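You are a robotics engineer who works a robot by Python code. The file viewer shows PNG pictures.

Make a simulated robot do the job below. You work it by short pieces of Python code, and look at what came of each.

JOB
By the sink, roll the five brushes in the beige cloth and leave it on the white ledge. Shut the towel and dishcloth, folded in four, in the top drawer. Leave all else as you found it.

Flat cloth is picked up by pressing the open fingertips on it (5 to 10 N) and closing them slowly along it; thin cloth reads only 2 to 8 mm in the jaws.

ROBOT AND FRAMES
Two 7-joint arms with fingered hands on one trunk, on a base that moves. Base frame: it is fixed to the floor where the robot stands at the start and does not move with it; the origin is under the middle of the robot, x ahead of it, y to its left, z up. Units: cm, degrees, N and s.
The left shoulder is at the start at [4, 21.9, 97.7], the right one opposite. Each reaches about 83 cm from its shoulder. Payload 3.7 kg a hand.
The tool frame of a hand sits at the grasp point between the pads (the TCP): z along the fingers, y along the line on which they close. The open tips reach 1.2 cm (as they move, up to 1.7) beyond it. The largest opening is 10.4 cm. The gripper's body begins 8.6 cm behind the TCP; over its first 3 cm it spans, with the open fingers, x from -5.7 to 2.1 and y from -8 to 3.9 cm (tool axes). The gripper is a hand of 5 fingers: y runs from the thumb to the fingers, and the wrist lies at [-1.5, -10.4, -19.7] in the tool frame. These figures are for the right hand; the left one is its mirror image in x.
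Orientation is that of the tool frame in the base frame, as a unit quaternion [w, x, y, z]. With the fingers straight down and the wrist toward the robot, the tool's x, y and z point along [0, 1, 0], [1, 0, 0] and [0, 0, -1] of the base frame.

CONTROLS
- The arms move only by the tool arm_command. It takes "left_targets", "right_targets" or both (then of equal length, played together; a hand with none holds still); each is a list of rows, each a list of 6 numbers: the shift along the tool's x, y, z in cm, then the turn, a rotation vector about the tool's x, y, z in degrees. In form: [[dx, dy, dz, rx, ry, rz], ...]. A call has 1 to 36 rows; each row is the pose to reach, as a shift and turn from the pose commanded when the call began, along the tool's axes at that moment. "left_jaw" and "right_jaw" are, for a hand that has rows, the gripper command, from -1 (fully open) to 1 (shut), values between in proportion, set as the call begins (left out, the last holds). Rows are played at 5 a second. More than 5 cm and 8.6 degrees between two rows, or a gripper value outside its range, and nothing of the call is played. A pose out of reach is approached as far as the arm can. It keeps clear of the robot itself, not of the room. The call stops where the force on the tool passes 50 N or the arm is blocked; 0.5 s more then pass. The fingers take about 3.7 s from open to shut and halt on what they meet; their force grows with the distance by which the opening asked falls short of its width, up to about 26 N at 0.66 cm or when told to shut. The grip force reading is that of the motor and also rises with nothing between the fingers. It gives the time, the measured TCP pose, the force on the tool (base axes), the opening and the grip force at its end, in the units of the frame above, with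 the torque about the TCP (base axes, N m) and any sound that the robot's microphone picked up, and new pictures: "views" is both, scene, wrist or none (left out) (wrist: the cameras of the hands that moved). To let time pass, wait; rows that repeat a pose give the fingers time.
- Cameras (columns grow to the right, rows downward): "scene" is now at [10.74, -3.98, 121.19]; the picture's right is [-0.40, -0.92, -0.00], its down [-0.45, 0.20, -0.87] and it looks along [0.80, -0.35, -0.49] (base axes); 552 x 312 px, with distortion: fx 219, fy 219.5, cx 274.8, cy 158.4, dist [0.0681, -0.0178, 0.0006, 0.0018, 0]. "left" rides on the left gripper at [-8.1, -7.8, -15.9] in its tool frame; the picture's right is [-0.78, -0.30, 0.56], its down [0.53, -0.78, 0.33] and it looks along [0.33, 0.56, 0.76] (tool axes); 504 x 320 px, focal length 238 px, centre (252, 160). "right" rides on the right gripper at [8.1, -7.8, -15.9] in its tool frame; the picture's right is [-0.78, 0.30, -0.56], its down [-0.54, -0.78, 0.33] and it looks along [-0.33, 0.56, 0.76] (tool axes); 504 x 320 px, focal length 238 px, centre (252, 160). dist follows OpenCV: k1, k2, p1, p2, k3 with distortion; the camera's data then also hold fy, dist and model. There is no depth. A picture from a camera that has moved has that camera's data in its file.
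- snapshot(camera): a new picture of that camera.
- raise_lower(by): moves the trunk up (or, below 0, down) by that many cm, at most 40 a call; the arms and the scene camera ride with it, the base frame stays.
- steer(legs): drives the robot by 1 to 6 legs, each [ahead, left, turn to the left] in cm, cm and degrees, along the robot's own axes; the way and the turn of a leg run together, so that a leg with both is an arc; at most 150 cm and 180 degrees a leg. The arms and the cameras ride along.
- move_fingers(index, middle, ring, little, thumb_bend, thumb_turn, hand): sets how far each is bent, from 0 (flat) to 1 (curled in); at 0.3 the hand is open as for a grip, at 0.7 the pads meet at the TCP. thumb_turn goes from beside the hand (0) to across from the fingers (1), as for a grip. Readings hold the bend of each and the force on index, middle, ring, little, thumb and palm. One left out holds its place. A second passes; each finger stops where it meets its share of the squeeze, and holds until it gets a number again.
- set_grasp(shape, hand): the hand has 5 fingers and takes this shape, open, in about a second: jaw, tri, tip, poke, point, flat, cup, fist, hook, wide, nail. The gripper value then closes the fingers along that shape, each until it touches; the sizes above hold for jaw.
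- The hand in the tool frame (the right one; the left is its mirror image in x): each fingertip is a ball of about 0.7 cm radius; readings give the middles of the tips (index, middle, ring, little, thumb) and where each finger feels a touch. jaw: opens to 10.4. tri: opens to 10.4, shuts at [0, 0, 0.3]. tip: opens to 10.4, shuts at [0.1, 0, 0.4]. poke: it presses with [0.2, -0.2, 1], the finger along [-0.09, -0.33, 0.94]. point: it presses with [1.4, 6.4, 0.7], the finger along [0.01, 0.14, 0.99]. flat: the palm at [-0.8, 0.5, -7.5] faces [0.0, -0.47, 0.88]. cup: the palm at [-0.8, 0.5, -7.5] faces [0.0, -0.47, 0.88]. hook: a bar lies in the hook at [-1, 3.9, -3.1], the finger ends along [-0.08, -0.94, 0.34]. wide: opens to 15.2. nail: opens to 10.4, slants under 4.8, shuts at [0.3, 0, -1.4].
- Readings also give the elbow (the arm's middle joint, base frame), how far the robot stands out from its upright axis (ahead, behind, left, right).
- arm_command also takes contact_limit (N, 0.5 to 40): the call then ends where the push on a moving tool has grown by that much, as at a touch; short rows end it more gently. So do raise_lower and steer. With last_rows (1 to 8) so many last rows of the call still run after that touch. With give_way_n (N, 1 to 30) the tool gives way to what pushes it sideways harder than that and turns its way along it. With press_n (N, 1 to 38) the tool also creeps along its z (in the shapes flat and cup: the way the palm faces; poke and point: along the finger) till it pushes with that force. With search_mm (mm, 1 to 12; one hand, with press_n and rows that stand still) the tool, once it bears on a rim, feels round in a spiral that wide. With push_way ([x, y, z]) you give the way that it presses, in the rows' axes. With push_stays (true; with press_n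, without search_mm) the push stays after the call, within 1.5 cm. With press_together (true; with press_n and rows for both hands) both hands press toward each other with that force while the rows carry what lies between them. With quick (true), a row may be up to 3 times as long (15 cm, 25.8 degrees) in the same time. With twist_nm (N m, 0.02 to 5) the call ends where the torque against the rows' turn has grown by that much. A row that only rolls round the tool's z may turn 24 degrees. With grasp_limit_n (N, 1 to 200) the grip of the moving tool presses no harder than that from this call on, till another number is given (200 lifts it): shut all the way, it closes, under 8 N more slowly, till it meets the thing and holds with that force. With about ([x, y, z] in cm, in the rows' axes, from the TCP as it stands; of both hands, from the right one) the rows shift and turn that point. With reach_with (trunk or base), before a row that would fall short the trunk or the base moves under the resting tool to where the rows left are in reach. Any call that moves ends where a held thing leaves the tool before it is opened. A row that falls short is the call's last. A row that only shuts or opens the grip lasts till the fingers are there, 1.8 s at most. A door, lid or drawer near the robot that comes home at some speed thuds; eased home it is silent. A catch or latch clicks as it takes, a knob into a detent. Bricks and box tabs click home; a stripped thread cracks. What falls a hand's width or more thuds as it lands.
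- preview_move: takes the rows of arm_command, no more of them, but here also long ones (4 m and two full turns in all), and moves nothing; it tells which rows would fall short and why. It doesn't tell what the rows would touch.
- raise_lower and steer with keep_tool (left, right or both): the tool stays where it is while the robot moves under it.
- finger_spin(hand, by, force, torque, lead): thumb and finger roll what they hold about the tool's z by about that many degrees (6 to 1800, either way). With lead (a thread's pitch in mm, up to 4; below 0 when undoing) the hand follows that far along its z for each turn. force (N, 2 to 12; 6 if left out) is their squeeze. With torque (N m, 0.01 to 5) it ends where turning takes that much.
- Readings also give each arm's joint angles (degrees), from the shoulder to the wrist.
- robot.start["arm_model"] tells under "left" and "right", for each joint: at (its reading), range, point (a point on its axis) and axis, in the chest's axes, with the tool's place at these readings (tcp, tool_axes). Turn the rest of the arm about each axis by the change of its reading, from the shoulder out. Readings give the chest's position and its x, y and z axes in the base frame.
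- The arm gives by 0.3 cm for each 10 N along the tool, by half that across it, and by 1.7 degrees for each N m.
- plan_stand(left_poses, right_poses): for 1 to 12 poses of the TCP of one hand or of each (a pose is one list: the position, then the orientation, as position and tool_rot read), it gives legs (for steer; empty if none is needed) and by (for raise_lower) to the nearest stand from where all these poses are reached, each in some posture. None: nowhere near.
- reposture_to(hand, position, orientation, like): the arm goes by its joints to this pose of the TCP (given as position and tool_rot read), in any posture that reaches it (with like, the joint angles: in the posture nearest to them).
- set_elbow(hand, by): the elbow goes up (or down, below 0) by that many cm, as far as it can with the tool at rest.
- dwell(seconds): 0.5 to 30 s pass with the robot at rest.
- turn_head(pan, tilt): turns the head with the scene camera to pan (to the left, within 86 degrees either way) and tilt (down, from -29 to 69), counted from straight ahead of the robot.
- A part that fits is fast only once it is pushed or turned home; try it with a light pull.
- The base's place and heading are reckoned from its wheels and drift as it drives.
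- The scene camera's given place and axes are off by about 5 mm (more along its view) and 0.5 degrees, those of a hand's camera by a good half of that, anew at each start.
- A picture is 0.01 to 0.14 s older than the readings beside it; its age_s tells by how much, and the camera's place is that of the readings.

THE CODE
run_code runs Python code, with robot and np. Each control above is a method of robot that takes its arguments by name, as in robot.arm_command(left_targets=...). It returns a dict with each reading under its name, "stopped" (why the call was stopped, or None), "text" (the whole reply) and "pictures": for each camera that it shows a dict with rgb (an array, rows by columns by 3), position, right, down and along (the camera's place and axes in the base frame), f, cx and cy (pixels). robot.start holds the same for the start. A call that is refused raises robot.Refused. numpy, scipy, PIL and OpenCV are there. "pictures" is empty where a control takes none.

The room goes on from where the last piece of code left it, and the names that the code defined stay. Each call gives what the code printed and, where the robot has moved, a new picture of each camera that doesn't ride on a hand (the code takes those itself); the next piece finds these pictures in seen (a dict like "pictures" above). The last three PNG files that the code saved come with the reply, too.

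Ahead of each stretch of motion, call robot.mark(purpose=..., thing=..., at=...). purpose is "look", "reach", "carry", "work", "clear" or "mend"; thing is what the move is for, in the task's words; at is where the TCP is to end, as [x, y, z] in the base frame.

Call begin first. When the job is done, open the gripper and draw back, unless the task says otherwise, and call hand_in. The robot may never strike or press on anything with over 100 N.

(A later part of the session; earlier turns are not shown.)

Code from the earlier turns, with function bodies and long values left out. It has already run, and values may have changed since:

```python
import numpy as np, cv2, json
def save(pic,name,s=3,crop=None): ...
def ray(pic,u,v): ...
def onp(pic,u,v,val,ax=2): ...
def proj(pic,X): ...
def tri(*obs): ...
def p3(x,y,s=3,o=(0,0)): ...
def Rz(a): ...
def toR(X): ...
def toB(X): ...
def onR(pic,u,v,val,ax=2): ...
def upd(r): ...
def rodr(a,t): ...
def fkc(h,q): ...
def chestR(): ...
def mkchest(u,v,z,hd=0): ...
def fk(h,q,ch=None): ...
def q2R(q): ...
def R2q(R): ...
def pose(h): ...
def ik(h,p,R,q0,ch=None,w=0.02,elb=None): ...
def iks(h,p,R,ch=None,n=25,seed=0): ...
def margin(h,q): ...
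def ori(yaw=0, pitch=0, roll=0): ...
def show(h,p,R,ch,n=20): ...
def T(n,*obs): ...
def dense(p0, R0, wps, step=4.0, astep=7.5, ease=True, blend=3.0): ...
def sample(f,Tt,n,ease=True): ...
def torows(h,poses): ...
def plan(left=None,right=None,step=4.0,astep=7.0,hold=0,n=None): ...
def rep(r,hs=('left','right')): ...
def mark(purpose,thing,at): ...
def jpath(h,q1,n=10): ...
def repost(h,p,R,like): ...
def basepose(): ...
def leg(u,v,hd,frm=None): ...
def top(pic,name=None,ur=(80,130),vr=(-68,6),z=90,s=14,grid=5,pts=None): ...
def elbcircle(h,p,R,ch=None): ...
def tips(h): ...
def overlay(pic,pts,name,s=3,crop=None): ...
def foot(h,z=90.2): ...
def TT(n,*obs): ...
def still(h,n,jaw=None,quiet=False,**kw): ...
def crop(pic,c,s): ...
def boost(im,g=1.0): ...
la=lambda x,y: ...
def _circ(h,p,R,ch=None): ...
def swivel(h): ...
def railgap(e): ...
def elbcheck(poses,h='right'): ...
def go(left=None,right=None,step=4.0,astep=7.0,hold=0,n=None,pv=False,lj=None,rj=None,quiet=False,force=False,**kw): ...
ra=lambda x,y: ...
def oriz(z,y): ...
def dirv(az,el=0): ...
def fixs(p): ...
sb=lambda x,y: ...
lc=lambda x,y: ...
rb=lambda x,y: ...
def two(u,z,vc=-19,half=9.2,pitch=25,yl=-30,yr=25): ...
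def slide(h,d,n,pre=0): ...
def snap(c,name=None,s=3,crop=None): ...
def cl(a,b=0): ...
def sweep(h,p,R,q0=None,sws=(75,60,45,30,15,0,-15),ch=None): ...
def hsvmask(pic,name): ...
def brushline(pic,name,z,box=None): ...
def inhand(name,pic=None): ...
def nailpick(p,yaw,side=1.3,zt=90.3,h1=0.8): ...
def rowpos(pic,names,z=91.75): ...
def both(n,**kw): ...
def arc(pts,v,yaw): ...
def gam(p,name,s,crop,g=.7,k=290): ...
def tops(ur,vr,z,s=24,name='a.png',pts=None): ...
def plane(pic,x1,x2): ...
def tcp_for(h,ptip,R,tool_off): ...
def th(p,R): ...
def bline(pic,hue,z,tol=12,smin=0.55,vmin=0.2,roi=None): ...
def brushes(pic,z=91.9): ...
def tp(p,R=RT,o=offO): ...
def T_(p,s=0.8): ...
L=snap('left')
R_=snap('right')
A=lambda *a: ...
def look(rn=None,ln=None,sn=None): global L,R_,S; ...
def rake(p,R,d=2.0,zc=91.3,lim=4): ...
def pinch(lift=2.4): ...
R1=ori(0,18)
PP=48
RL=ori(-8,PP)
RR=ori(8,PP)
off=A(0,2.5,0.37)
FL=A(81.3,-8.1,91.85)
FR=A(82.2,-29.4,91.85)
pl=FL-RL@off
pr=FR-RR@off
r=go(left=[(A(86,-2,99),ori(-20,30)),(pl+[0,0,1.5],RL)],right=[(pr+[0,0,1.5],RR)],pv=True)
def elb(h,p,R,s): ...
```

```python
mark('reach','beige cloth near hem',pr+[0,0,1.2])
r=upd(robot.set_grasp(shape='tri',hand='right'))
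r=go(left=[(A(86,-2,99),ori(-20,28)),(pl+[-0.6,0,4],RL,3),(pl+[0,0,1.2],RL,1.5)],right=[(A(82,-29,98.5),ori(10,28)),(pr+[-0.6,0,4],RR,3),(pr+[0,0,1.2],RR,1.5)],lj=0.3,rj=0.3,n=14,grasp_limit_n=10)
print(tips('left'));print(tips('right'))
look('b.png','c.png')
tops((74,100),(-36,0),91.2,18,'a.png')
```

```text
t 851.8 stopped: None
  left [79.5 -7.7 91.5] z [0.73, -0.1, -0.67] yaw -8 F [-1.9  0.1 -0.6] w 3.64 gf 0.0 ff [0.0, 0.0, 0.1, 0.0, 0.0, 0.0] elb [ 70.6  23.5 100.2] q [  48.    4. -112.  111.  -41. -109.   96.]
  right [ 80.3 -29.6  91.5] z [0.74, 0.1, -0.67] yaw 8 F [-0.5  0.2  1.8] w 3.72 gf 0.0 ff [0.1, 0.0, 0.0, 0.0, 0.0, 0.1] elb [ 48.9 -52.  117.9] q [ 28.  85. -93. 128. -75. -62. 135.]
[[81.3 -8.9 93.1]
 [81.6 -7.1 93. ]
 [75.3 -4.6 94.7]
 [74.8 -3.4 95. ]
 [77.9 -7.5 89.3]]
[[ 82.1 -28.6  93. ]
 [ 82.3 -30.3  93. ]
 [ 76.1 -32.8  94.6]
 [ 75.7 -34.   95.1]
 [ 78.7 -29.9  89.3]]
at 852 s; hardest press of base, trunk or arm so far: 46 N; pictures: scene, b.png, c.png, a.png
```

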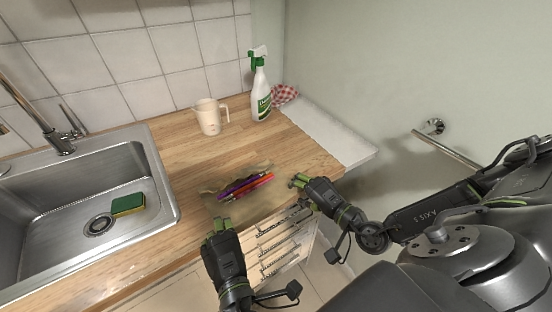

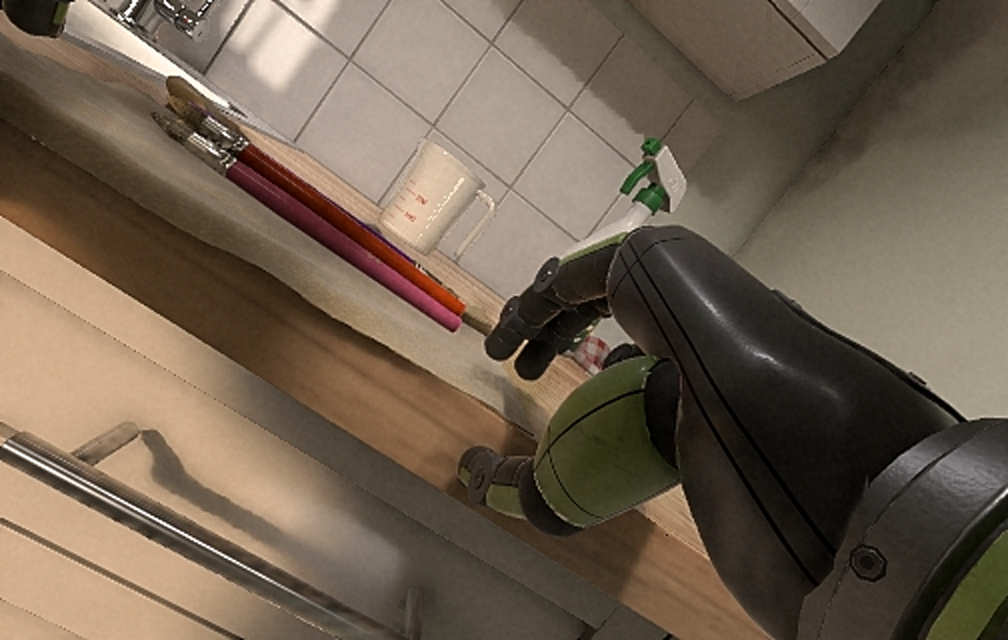

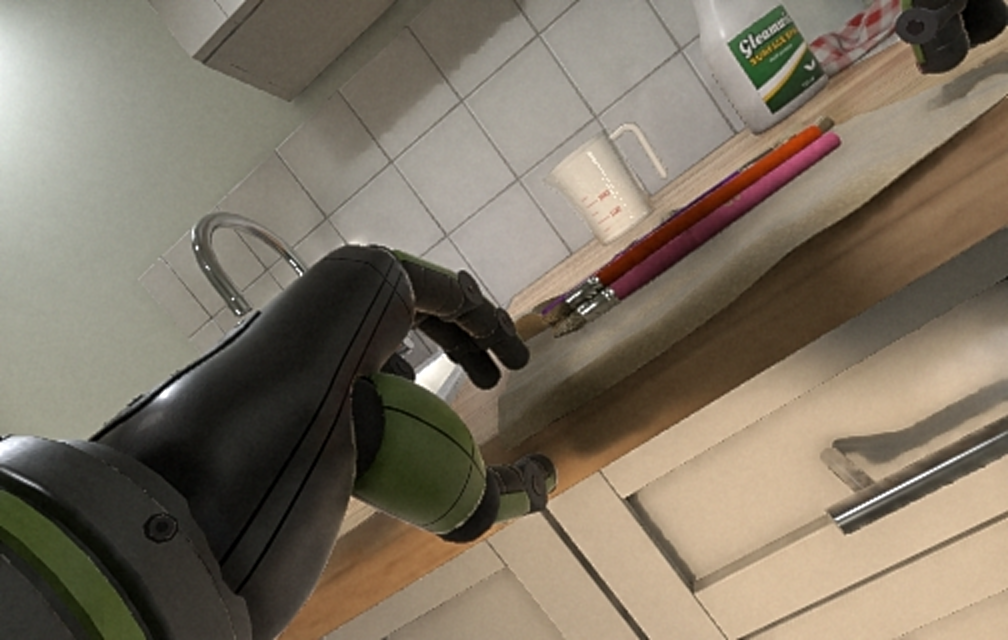

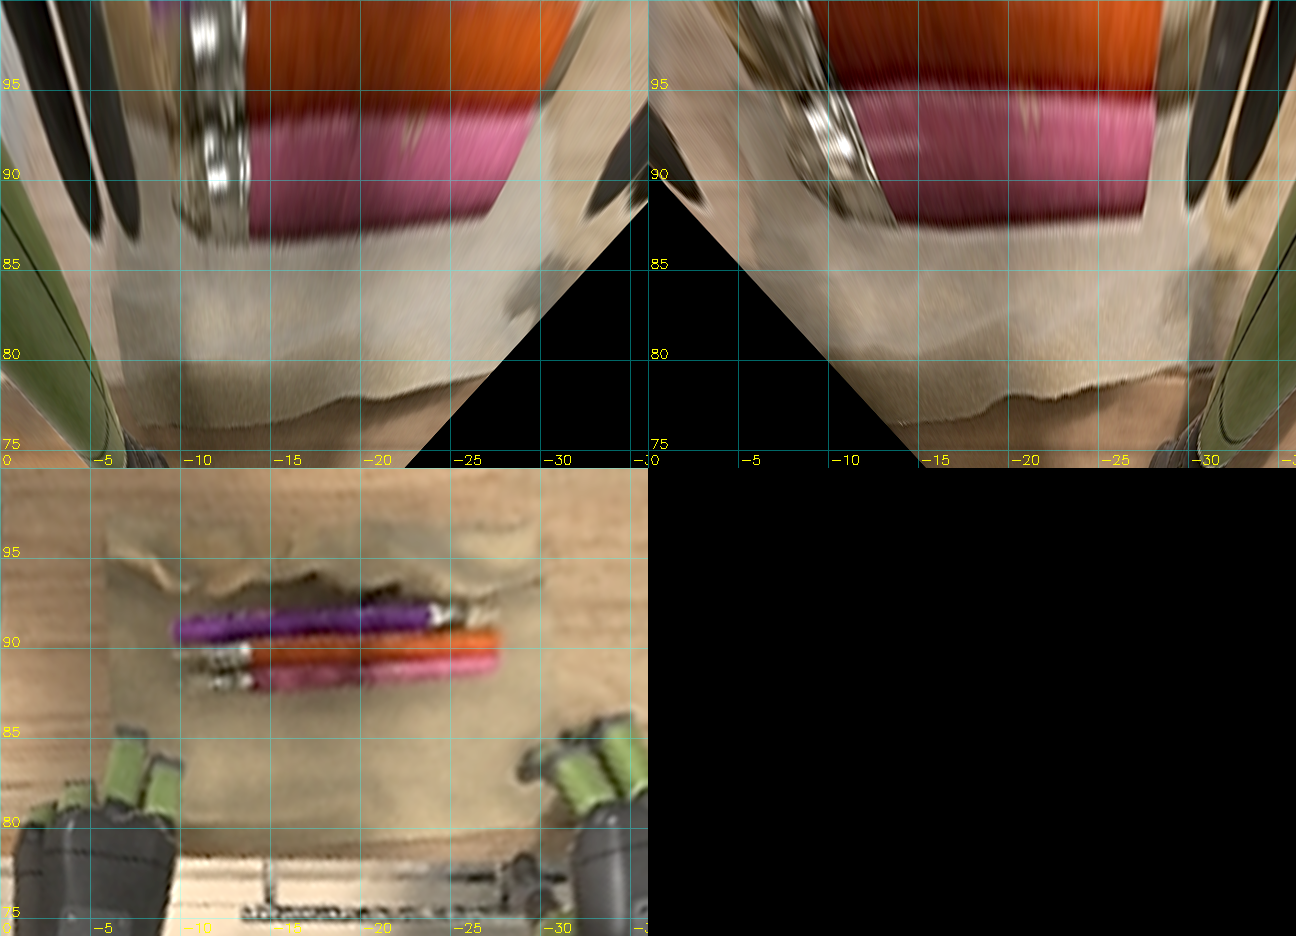

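```python
mark('work','beige cloth near hem',(78.4,-29.7,90.3))
pl0=pose('left')[0]; pr0=pose('right')[0]
r=go(left=[(pl0+[0,0,-0.95],RL,0.4)],right=[(pr0+[0,0,-0.9],RR,0.4)],contact_limit=3)
pw48=[0,-np.sin(np.radians(PP)),np.cos(np.radians(PP))]
r=both(2,press_n=3,push_way=pw48); rep(r)
pl0=pose('left')[0]; pr0=pose('right')[0]
r=go(left=[(pl0+[-0.7,0,0],RL,0.4)],right=[(pr0+[-1.75,0,0],RR,0.4)],press_n=3,push_way=pw48)
print(tips('left'));print(tips('right'))
look('b.png','c.png')
tops((74,100),(-36,0),91.2,18,'a.png')
```

```text
t 852.9 stopped: None
  left [79.4 -7.7 90.5] z [0.73, -0.1, -0.67] yaw -8 F [-1.8  0.3 -0.5] w 3.64 gf 0.0 ff [0.0, 0.0, 0.0, 0.0, 0.0, 0.1] elb [68.1 24.5 97.9] q [  42.    6. -108.  110.  -47. -104.   92.]
  right [ 80.3 -29.6  90.6] z [0.74, 0.1, -0.67] yaw 8 F [-0.4  0.4  2.1] w 3.72 gf 0.1 ff [0.0, 0.1, 0.0, 0.0, 0.0, 0.1] elb [ 49.2 -51.9 117.2] q [ 28.  84. -93. 126. -75. -63. 136.]
t 853.8 stopped: None
  left [79.4 -7.7 90.2] z [0.74, -0.11, -0.67] yaw -8 F [-1.9  0.4 -0.3] w 3.64 gf 0.1 ff [0.0, 0.0, 0.0, 0.1, 0.0, 0.0] elb [68.  24.6 97.8] q [  42.    6. -108.  109.  -47. -104.   92.]
  right [ 80.2 -29.7  90.5] z [0.74, 0.1, -0.67] yaw 8 F [-0.4  0.2  2.2] w 3.72 gf 0.0 ff [0.0, 0.1, 0.0, 0.1, 0.0, 0.0] elb [ 49.2 -51.9 117.2] q [ 28.  84. -93. 126. -75. -63. 136.]
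t 855.5 stopped: None
  left [78.7 -7.7 89.9] z [0.74, -0.1, -0.66] yaw -8 F [-0.9  0.2  4.6] w 3.68 gf 0.1 ff [0.0, 0.0, 0.0, 0.0, 0.1, 0.0] elb [67.6 24.4 97.5] q [  41.    6. -108.  109.  -48. -105.   92.]
  right [ 78.5 -29.6  90.4] z [0.73, 0.11, -0.67] yaw 8 F [-0.3  0.4  2.2] w 3.72 gf 0.1 ff [0.0, 0.1, 0.0, 0.0, 0.0, 0.0] elb [ 48.8 -52.  117.7] q [ 26.  85. -94. 127. -78. -65. 138.]
[[80.7 -8.9 91.6]
 [80.9 -7.2 91.7]
 [74.5 -4.6 93.1]
 [74.  -3.4 93.4]
 [77.1 -7.5 87.8]]
[[ 80.3 -28.6  91.9]
 [ 80.5 -30.3  92. ]
 [ 74.4 -32.8  93.5]
 [ 74.  -34.1  94. ]
 [ 76.9 -29.9  88.3]]
at 856 s; hardest press of base, trunk or arm so far: 46 N; pictures: scene, b.png, c.png, a.png
```

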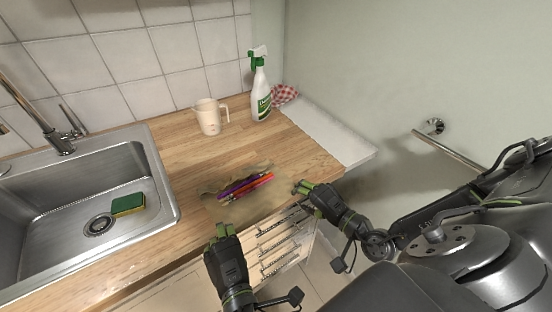

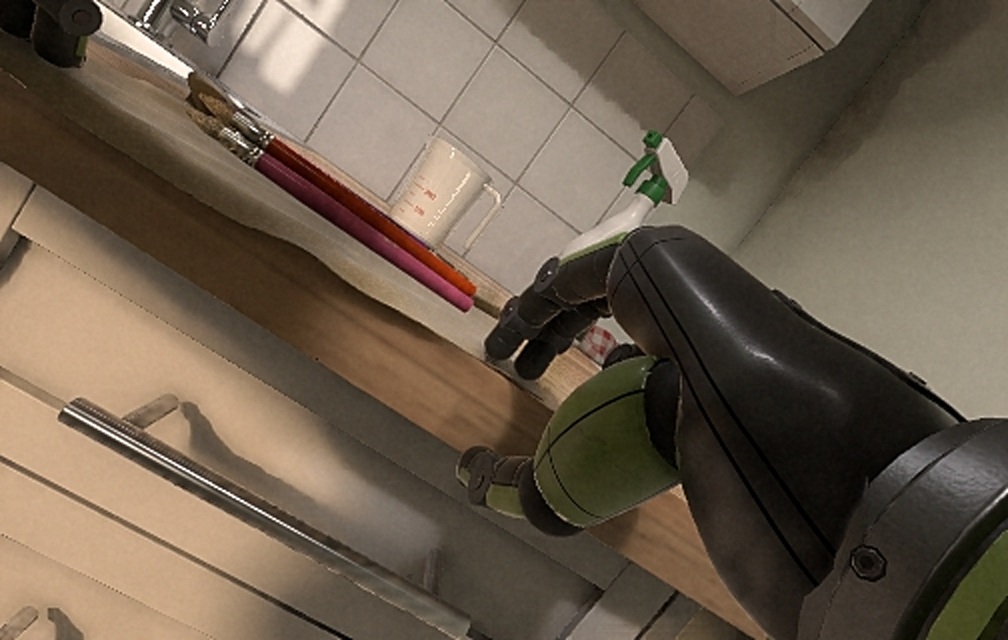

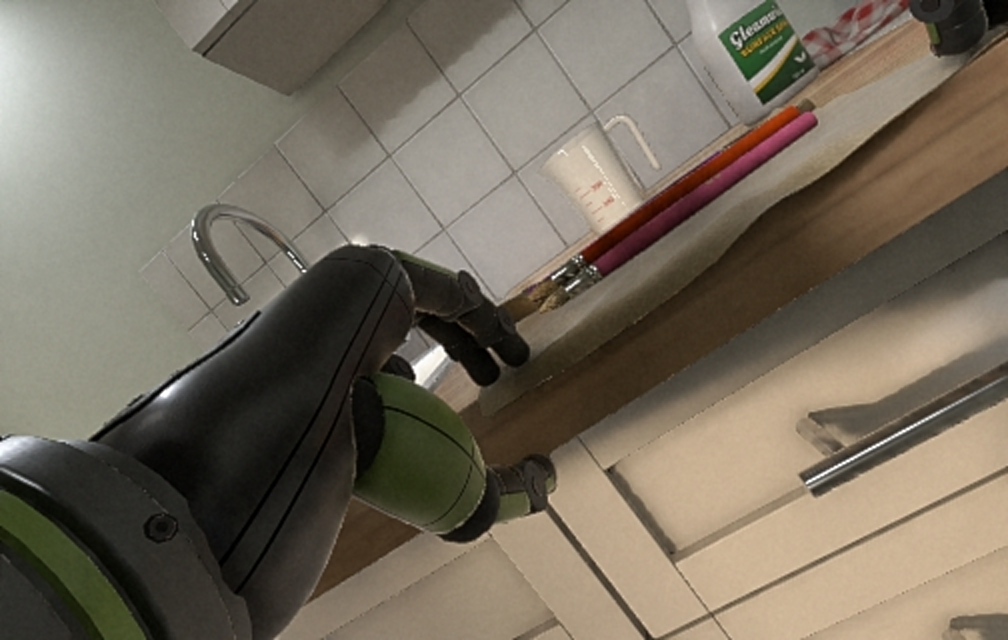

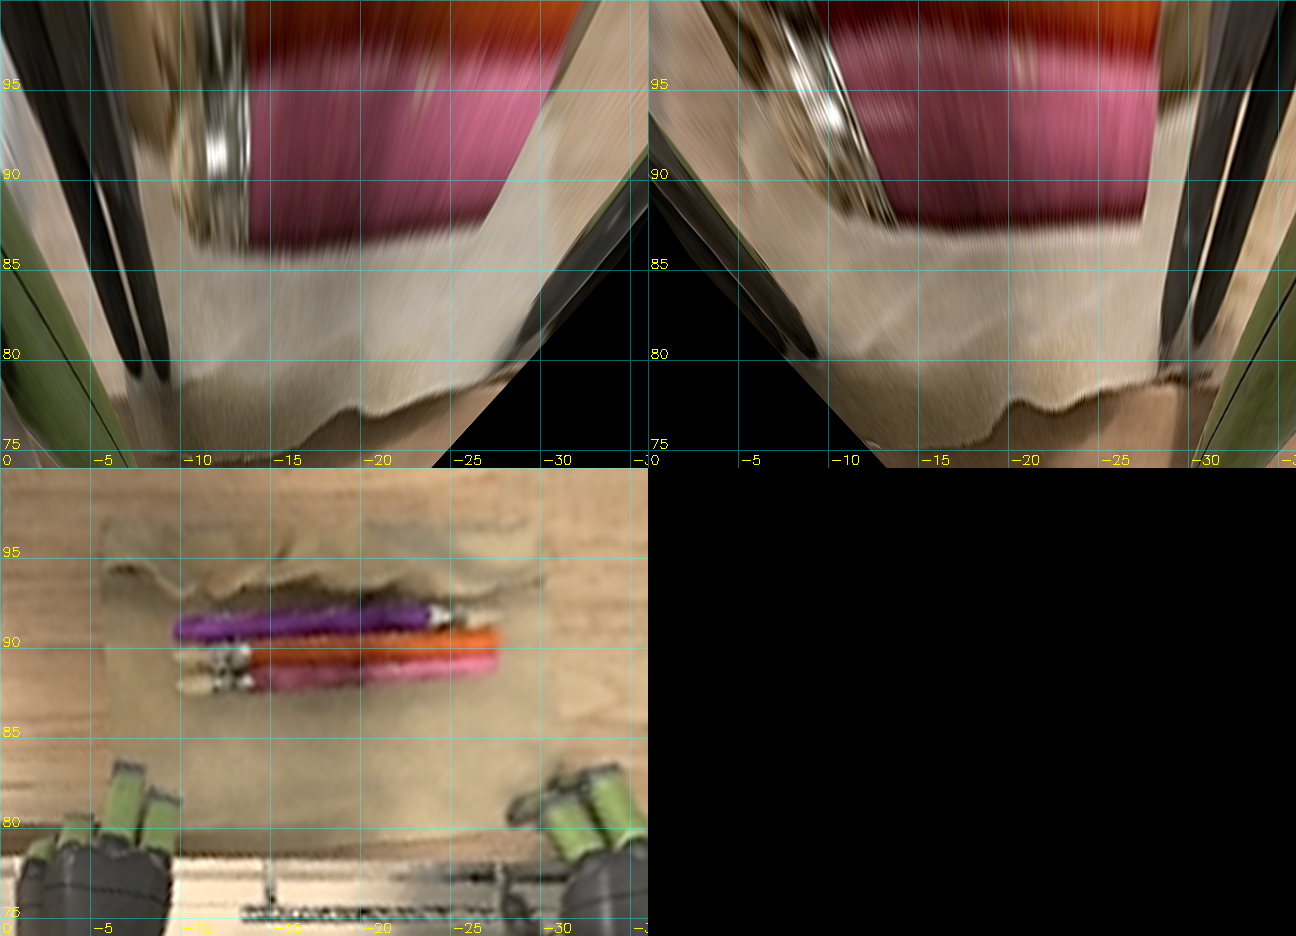

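```python
mark('mend','beige cloth near hem',(78.5,-29.7,90.0))
pr0=pose('right')[0]
r=go(right=[(A(80.2,-29.65,90.6),RR,1.0),(A(80.2,-29.65,89.7),RR,0.25)],contact_limit=3)
pr0=pose('right')[0]
r=go(right=[(pr0+[-1.7,0,-0.1],RR,0.4)])
print(tips('left'));print(tips('right'))
look('b.png','c.png')
tops((74,100),(-36,0),91.2,18,'a.png')
```

```text
t 857.6 stopped: stopped in row 7 (right hand): the force on the tool changed by as much as was asked; the commanded pose now lies on the row's line, as far along as the tool got
  right [ 80.3 -29.6  90.1] z [0.74, 0.1, -0.67] yaw 8 F [-0.6  0.3  4.1] w 3.7 gf 0.1 ff [0.0, 0.1, 0.0, 0.1, 0.0, 0.1] elb [ 49.4 -51.8 116.8] q [ 27.  83. -93. 125. -76. -63. 136.]
t 859.4 stopped: None
  right [ 78.5 -29.8  90. ] z [0.74, 0.1, -0.67] yaw 8 F [0.1 0.2 5. ] w 3.76 gf 0.0 ff [0.0, 0.0, 0.0, 0.1, 0.0, 0.0] elb [ 48.9 -51.9 117.3] q [ 25.  84. -94. 126. -78. -66. 137.]
[[80.5 -8.8 91.7]
 [80.7 -7.1 91.7]
 [74.5 -4.6 93.2]
 [74.  -3.4 93.5]
 [77.1 -7.6 87.9]]
[[ 80.4 -28.6  91.6]
 [ 80.6 -30.3  91.6]
 [ 74.4 -32.9  93.2]
 [ 74.  -34.1  93.6]
 [ 77.  -30.   87.9]]
at 860 s; hardest press of base, trunk or arm so far: 46 N; pictures: scene, b.png, c.png, a.png
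```

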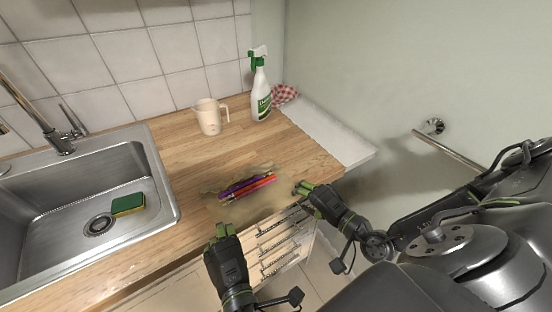

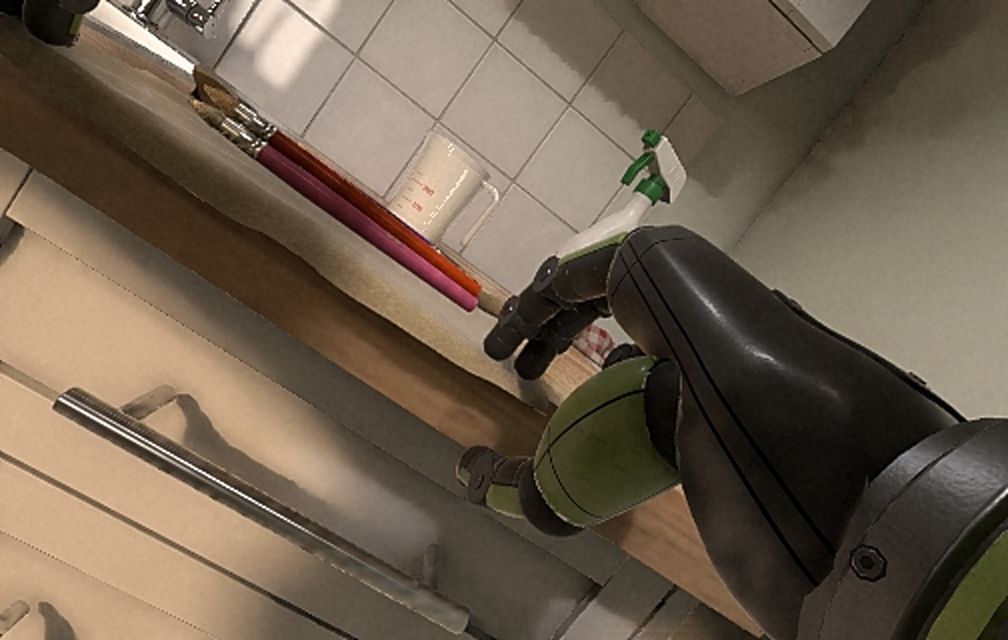

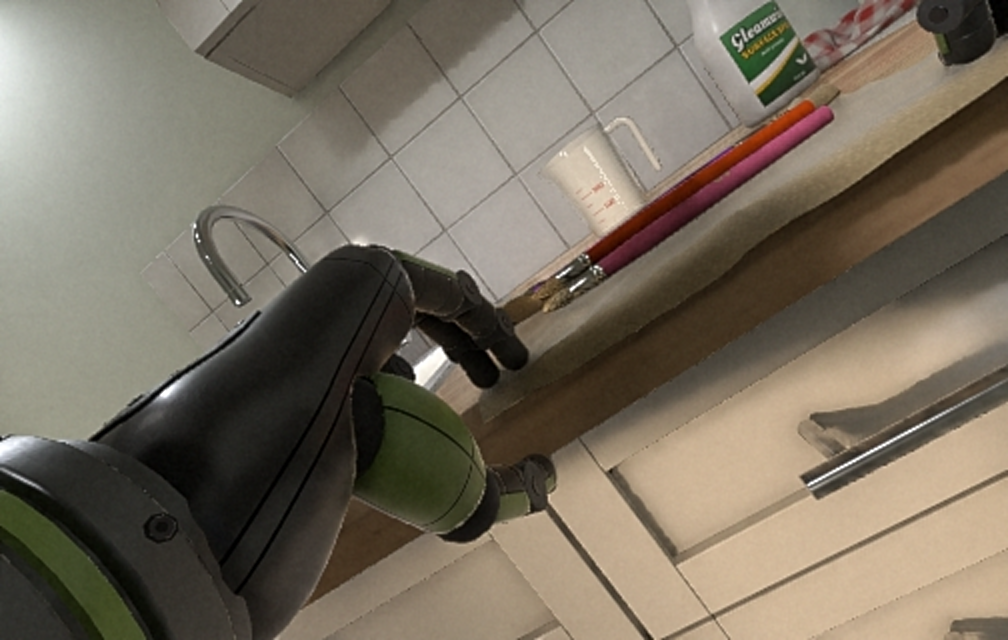

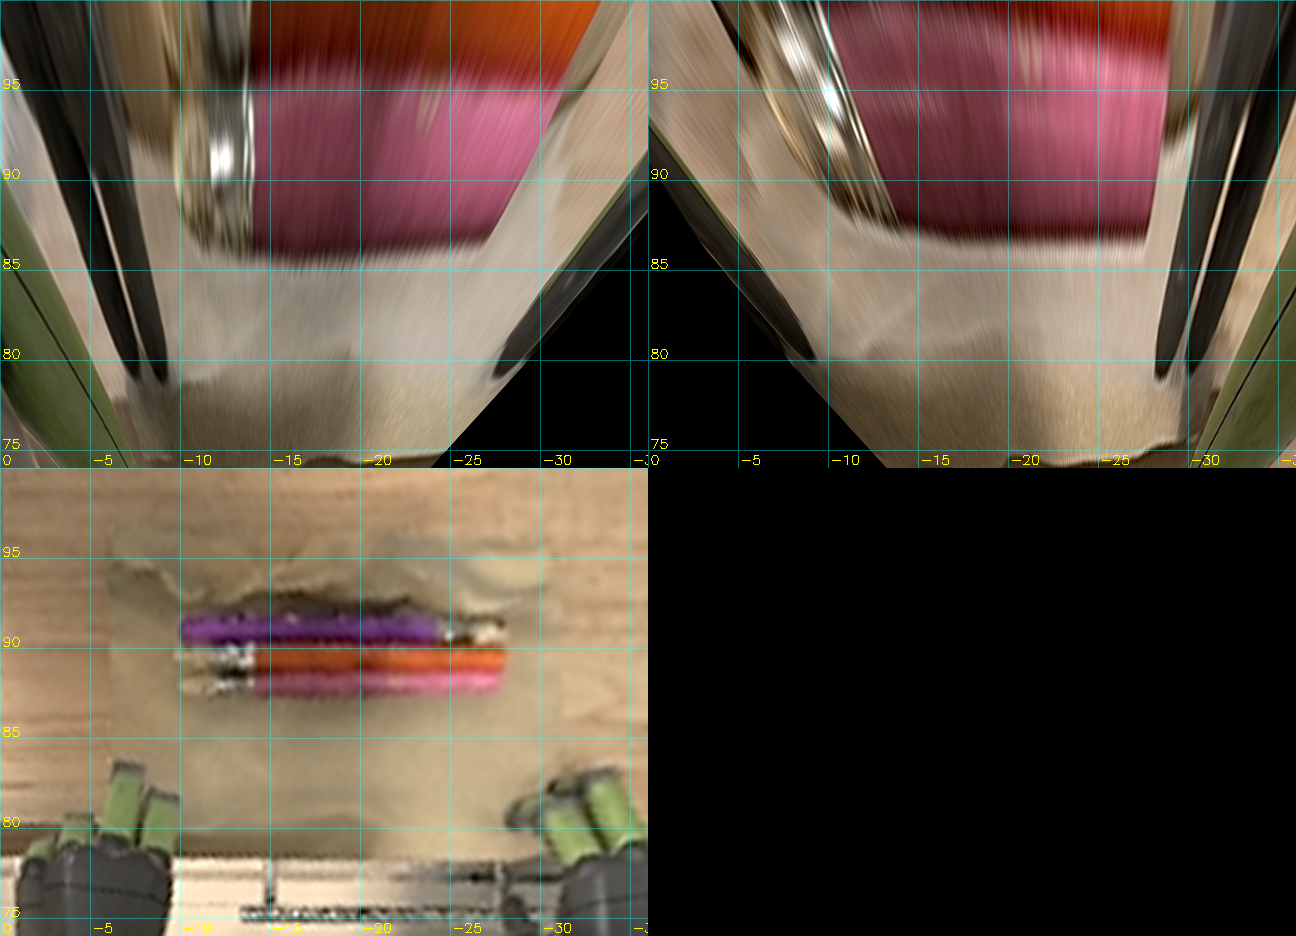

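```python
mark('reach','beige cloth near hem',(80.8,-29.7,92.8))
pl0=pose('left')[0]; pr0=pose('right')[0]
def W(p0,R,t0):
    d=79.25-t0
    return [(p0+[0.2,0,0.7],R,0.7),(p0+[d,0,1.0],R,1.0),(p0+[d,0,2.8],R,0.6)]
r=go(left=W(pl0,RL,77.1),right=W(pr0,RR,77.0),contact_limit=6)
print(tips('left'));print(tips('right'))
look('b.png','c.png')
tops((74,100),(-36,0),91.2,18,'a.png')
```

```text
t 862.0 stopped: None
  left [80.8 -7.8 92.8] z [0.73, -0.1, -0.67] yaw -8 F [-1.9  0.3 -0.3] w 3.52 gf 0.1 ff [0.0, 0.0, 0.1, 0.0, 0.0, 0.1] elb [65.4 25.6 95.9] q [ 35.   8. -97. 112. -51. -96.  82.]
  right [ 80.8 -29.7  92.7] z [0.74, 0.1, -0.67] yaw 8 F [-0.5  0.2  2.1] w 3.7 gf 0.0 ff [0.0, 0.0, 0.0, 0.0, 0.1, 0.0] elb [ 48.7 -52.1 118.7] q [ 29.  87. -91. 129. -73. -60. 135.]
[[82.8 -9.  94.4]
 [83.  -7.1 94.5]
 [76.7 -4.6 96. ]
 [76.2 -3.5 96.3]
 [79.2 -7.6 90.6]]
[[ 82.6 -28.5  94.3]
 [ 82.8 -30.3  94.2]
 [ 76.6 -32.8  95.8]
 [ 76.2 -34.   96.3]
 [ 79.2 -30.   90.6]]
at 862 s; hardest press of base, trunk or arm so far: 46 N; pictures: scene, b.png, c.png, a.png
```

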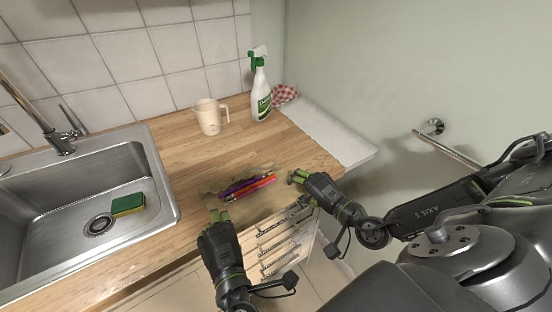

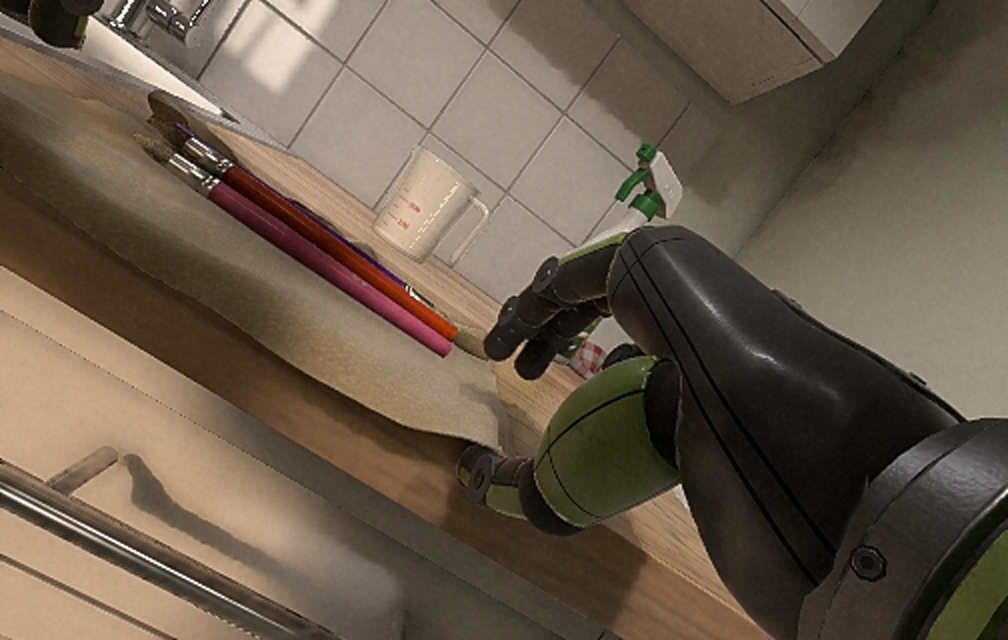

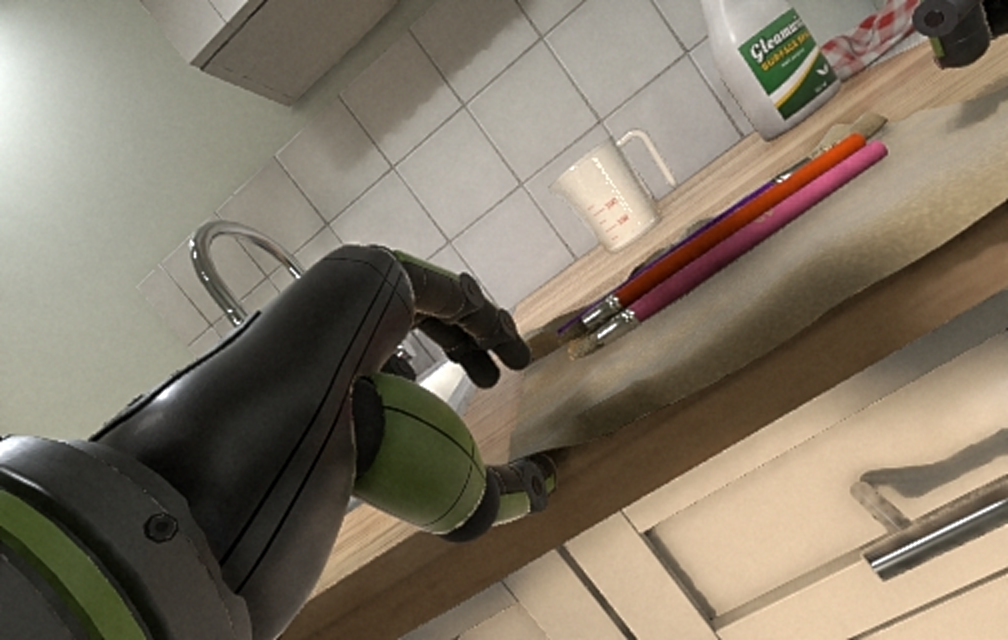

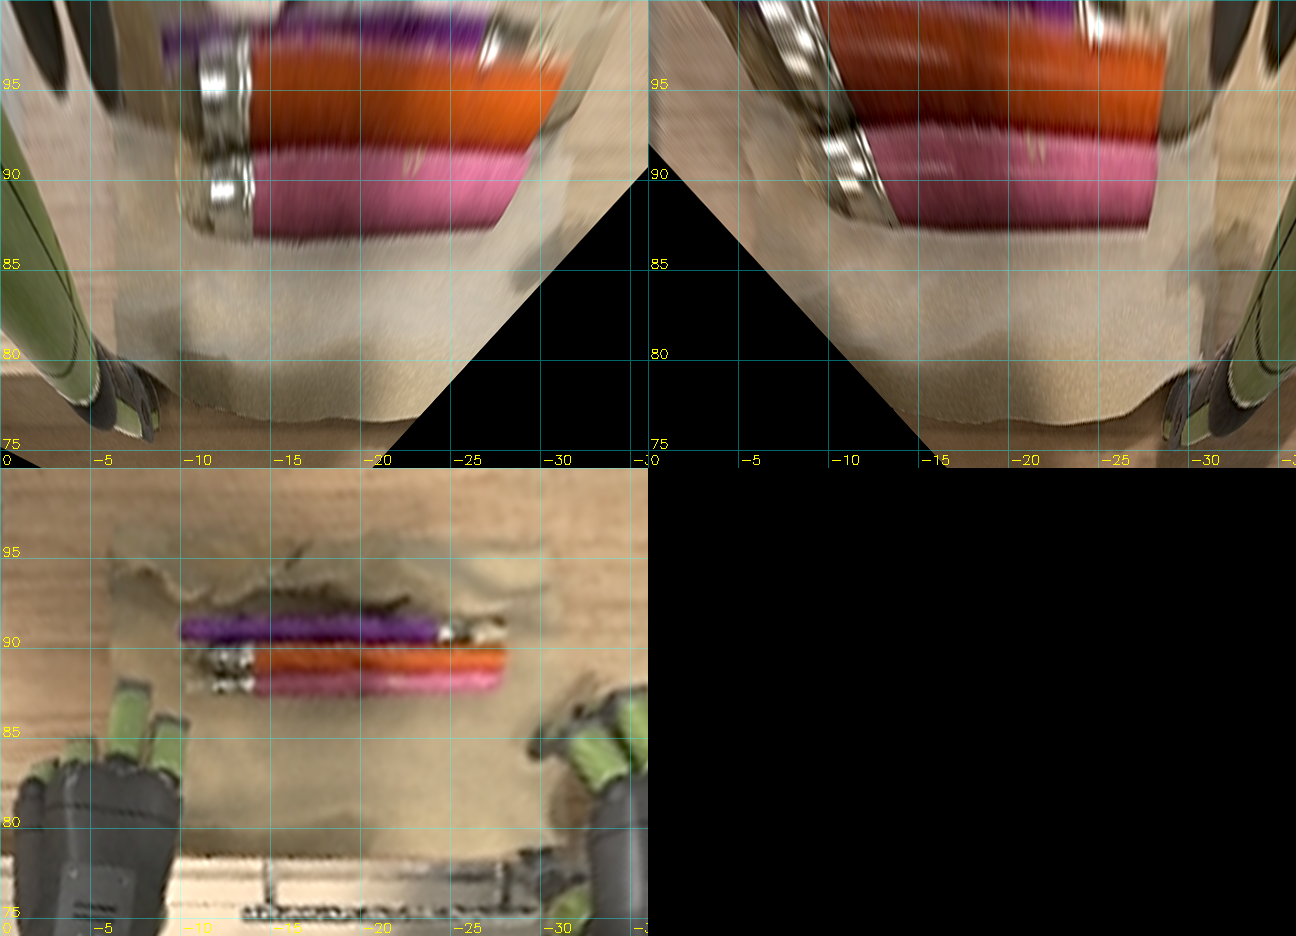

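```python
gam(R_,'b.png',7,(190,140,320,280)); gam(L,'c.png',7,(200,140,330,280))
```

```text
at 862 s; hardest press of base, trunk or arm so far: 46 N; pictures: b.png, c.png
```

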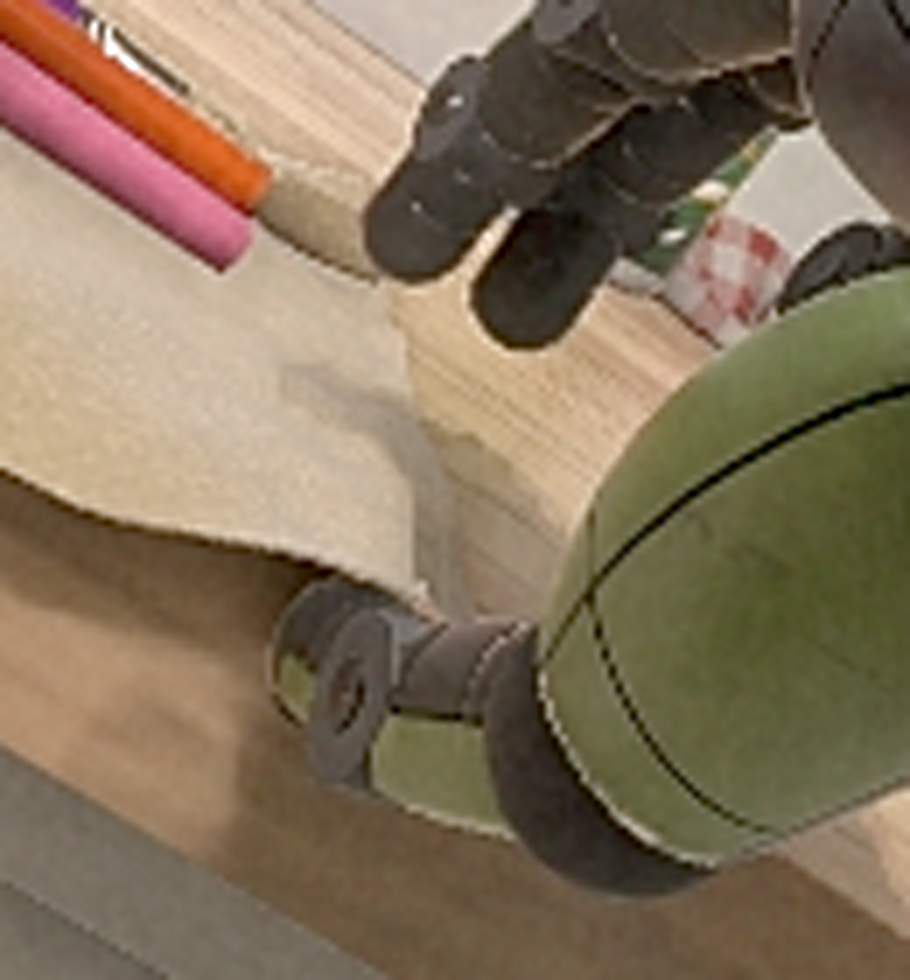

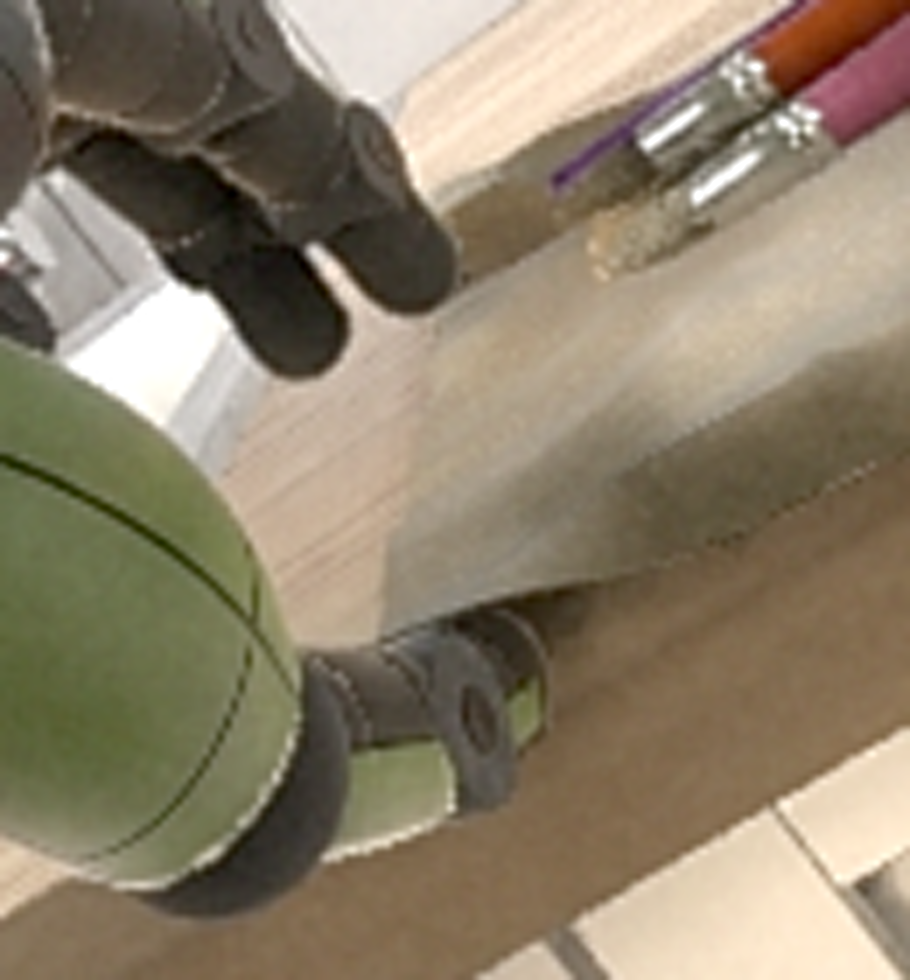

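```python
mark('work','beige cloth near hem',(82.5,-29.5,95.5))
pl0=pose('left')[0]; pr0=pose('right')[0]
r=go(left=[(pl0+[0,-0.25,0.45],RL,0.6)],right=[(pr0+[0,0.3,0.45],RR,0.6)],lj=1,rj=1,hold=8,grasp_limit_n=11)
pl0=pose('left')[0]; pr0=pose('right')[0]
r=go(left=[(pl0+[1.4,0,2.0],RL,0.8)],right=[(pr0+[1.4,0,2.0],RR,0.8)])
print(tips('left'));print(tips('right'))
look('b.png','c.png')
tops((74,100),(-36,0),91.2,18,'a.png')
```

```text
t 864.2 stopped: None
  left [80.8 -8.  93.3] z [0.74, -0.1, -0.67] yaw -8 F [-1.7  0.4 -0.7] w 0.0 gf 8.5 ff [0.0, 0.0, 0.0, 0.1, 0.0, 0.0] elb [65.4 25.3 95.9] q [ 35.   7. -96. 112. -52. -97.  82.]
  right [ 80.5 -29.4  93. ] z [0.73, 0.11, -0.67] yaw 7 F [-4.7 -0.1  2.2] w 0.2 gf 5.6 ff [0.1, 0.1, 0.0, 0.0, 4.1, 0.1] elb [ 48.6 -52.2 118.8] q [ 28.  87. -91. 130. -72. -61. 134.]
t 865.9 stopped: None
  left [82.2 -8.  95.3] z [0.73, -0.11, -0.67] yaw -8 F [-2.   0.7 -0.4] w 0.0 gf 11.6 ff [0.0, 0.0, 0.1, 0.1, 0.0, 0.1] elb [66.2 25.2 96.5] q [ 37.   7. -93. 114. -49. -96.  79.]
  right [ 82.2 -29.4  95.1] z [0.73, 0.11, -0.67] yaw 9 F [-0.9  0.3  1.8] w 0.0 gf 4.8 ff [0.0, 0.0, 0.0, 0.0, 0.0, 0.0] elb [ 48.3 -52.2 119.8] q [ 31.  89. -88. 132. -68. -56. 132.]
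[[82.3 -8.8 95.1]
 [82.3 -7.3 94.9]
 [77.5 -4.8 99.4]
 [77.3 -3.6 99.6]
 [81.5 -7.9 94.3]]
[[ 82.2 -28.4  94.8]
 [ 82.5 -30.3  94.9]
 [ 77.6 -32.5  98.9]
 [ 77.3 -33.7  99.2]
 [ 81.6 -29.4  94. ]]
at 866 s; hardest press of base, trunk or arm so far: 46 N; pictures: scene, b.png, c.png, a.png
```

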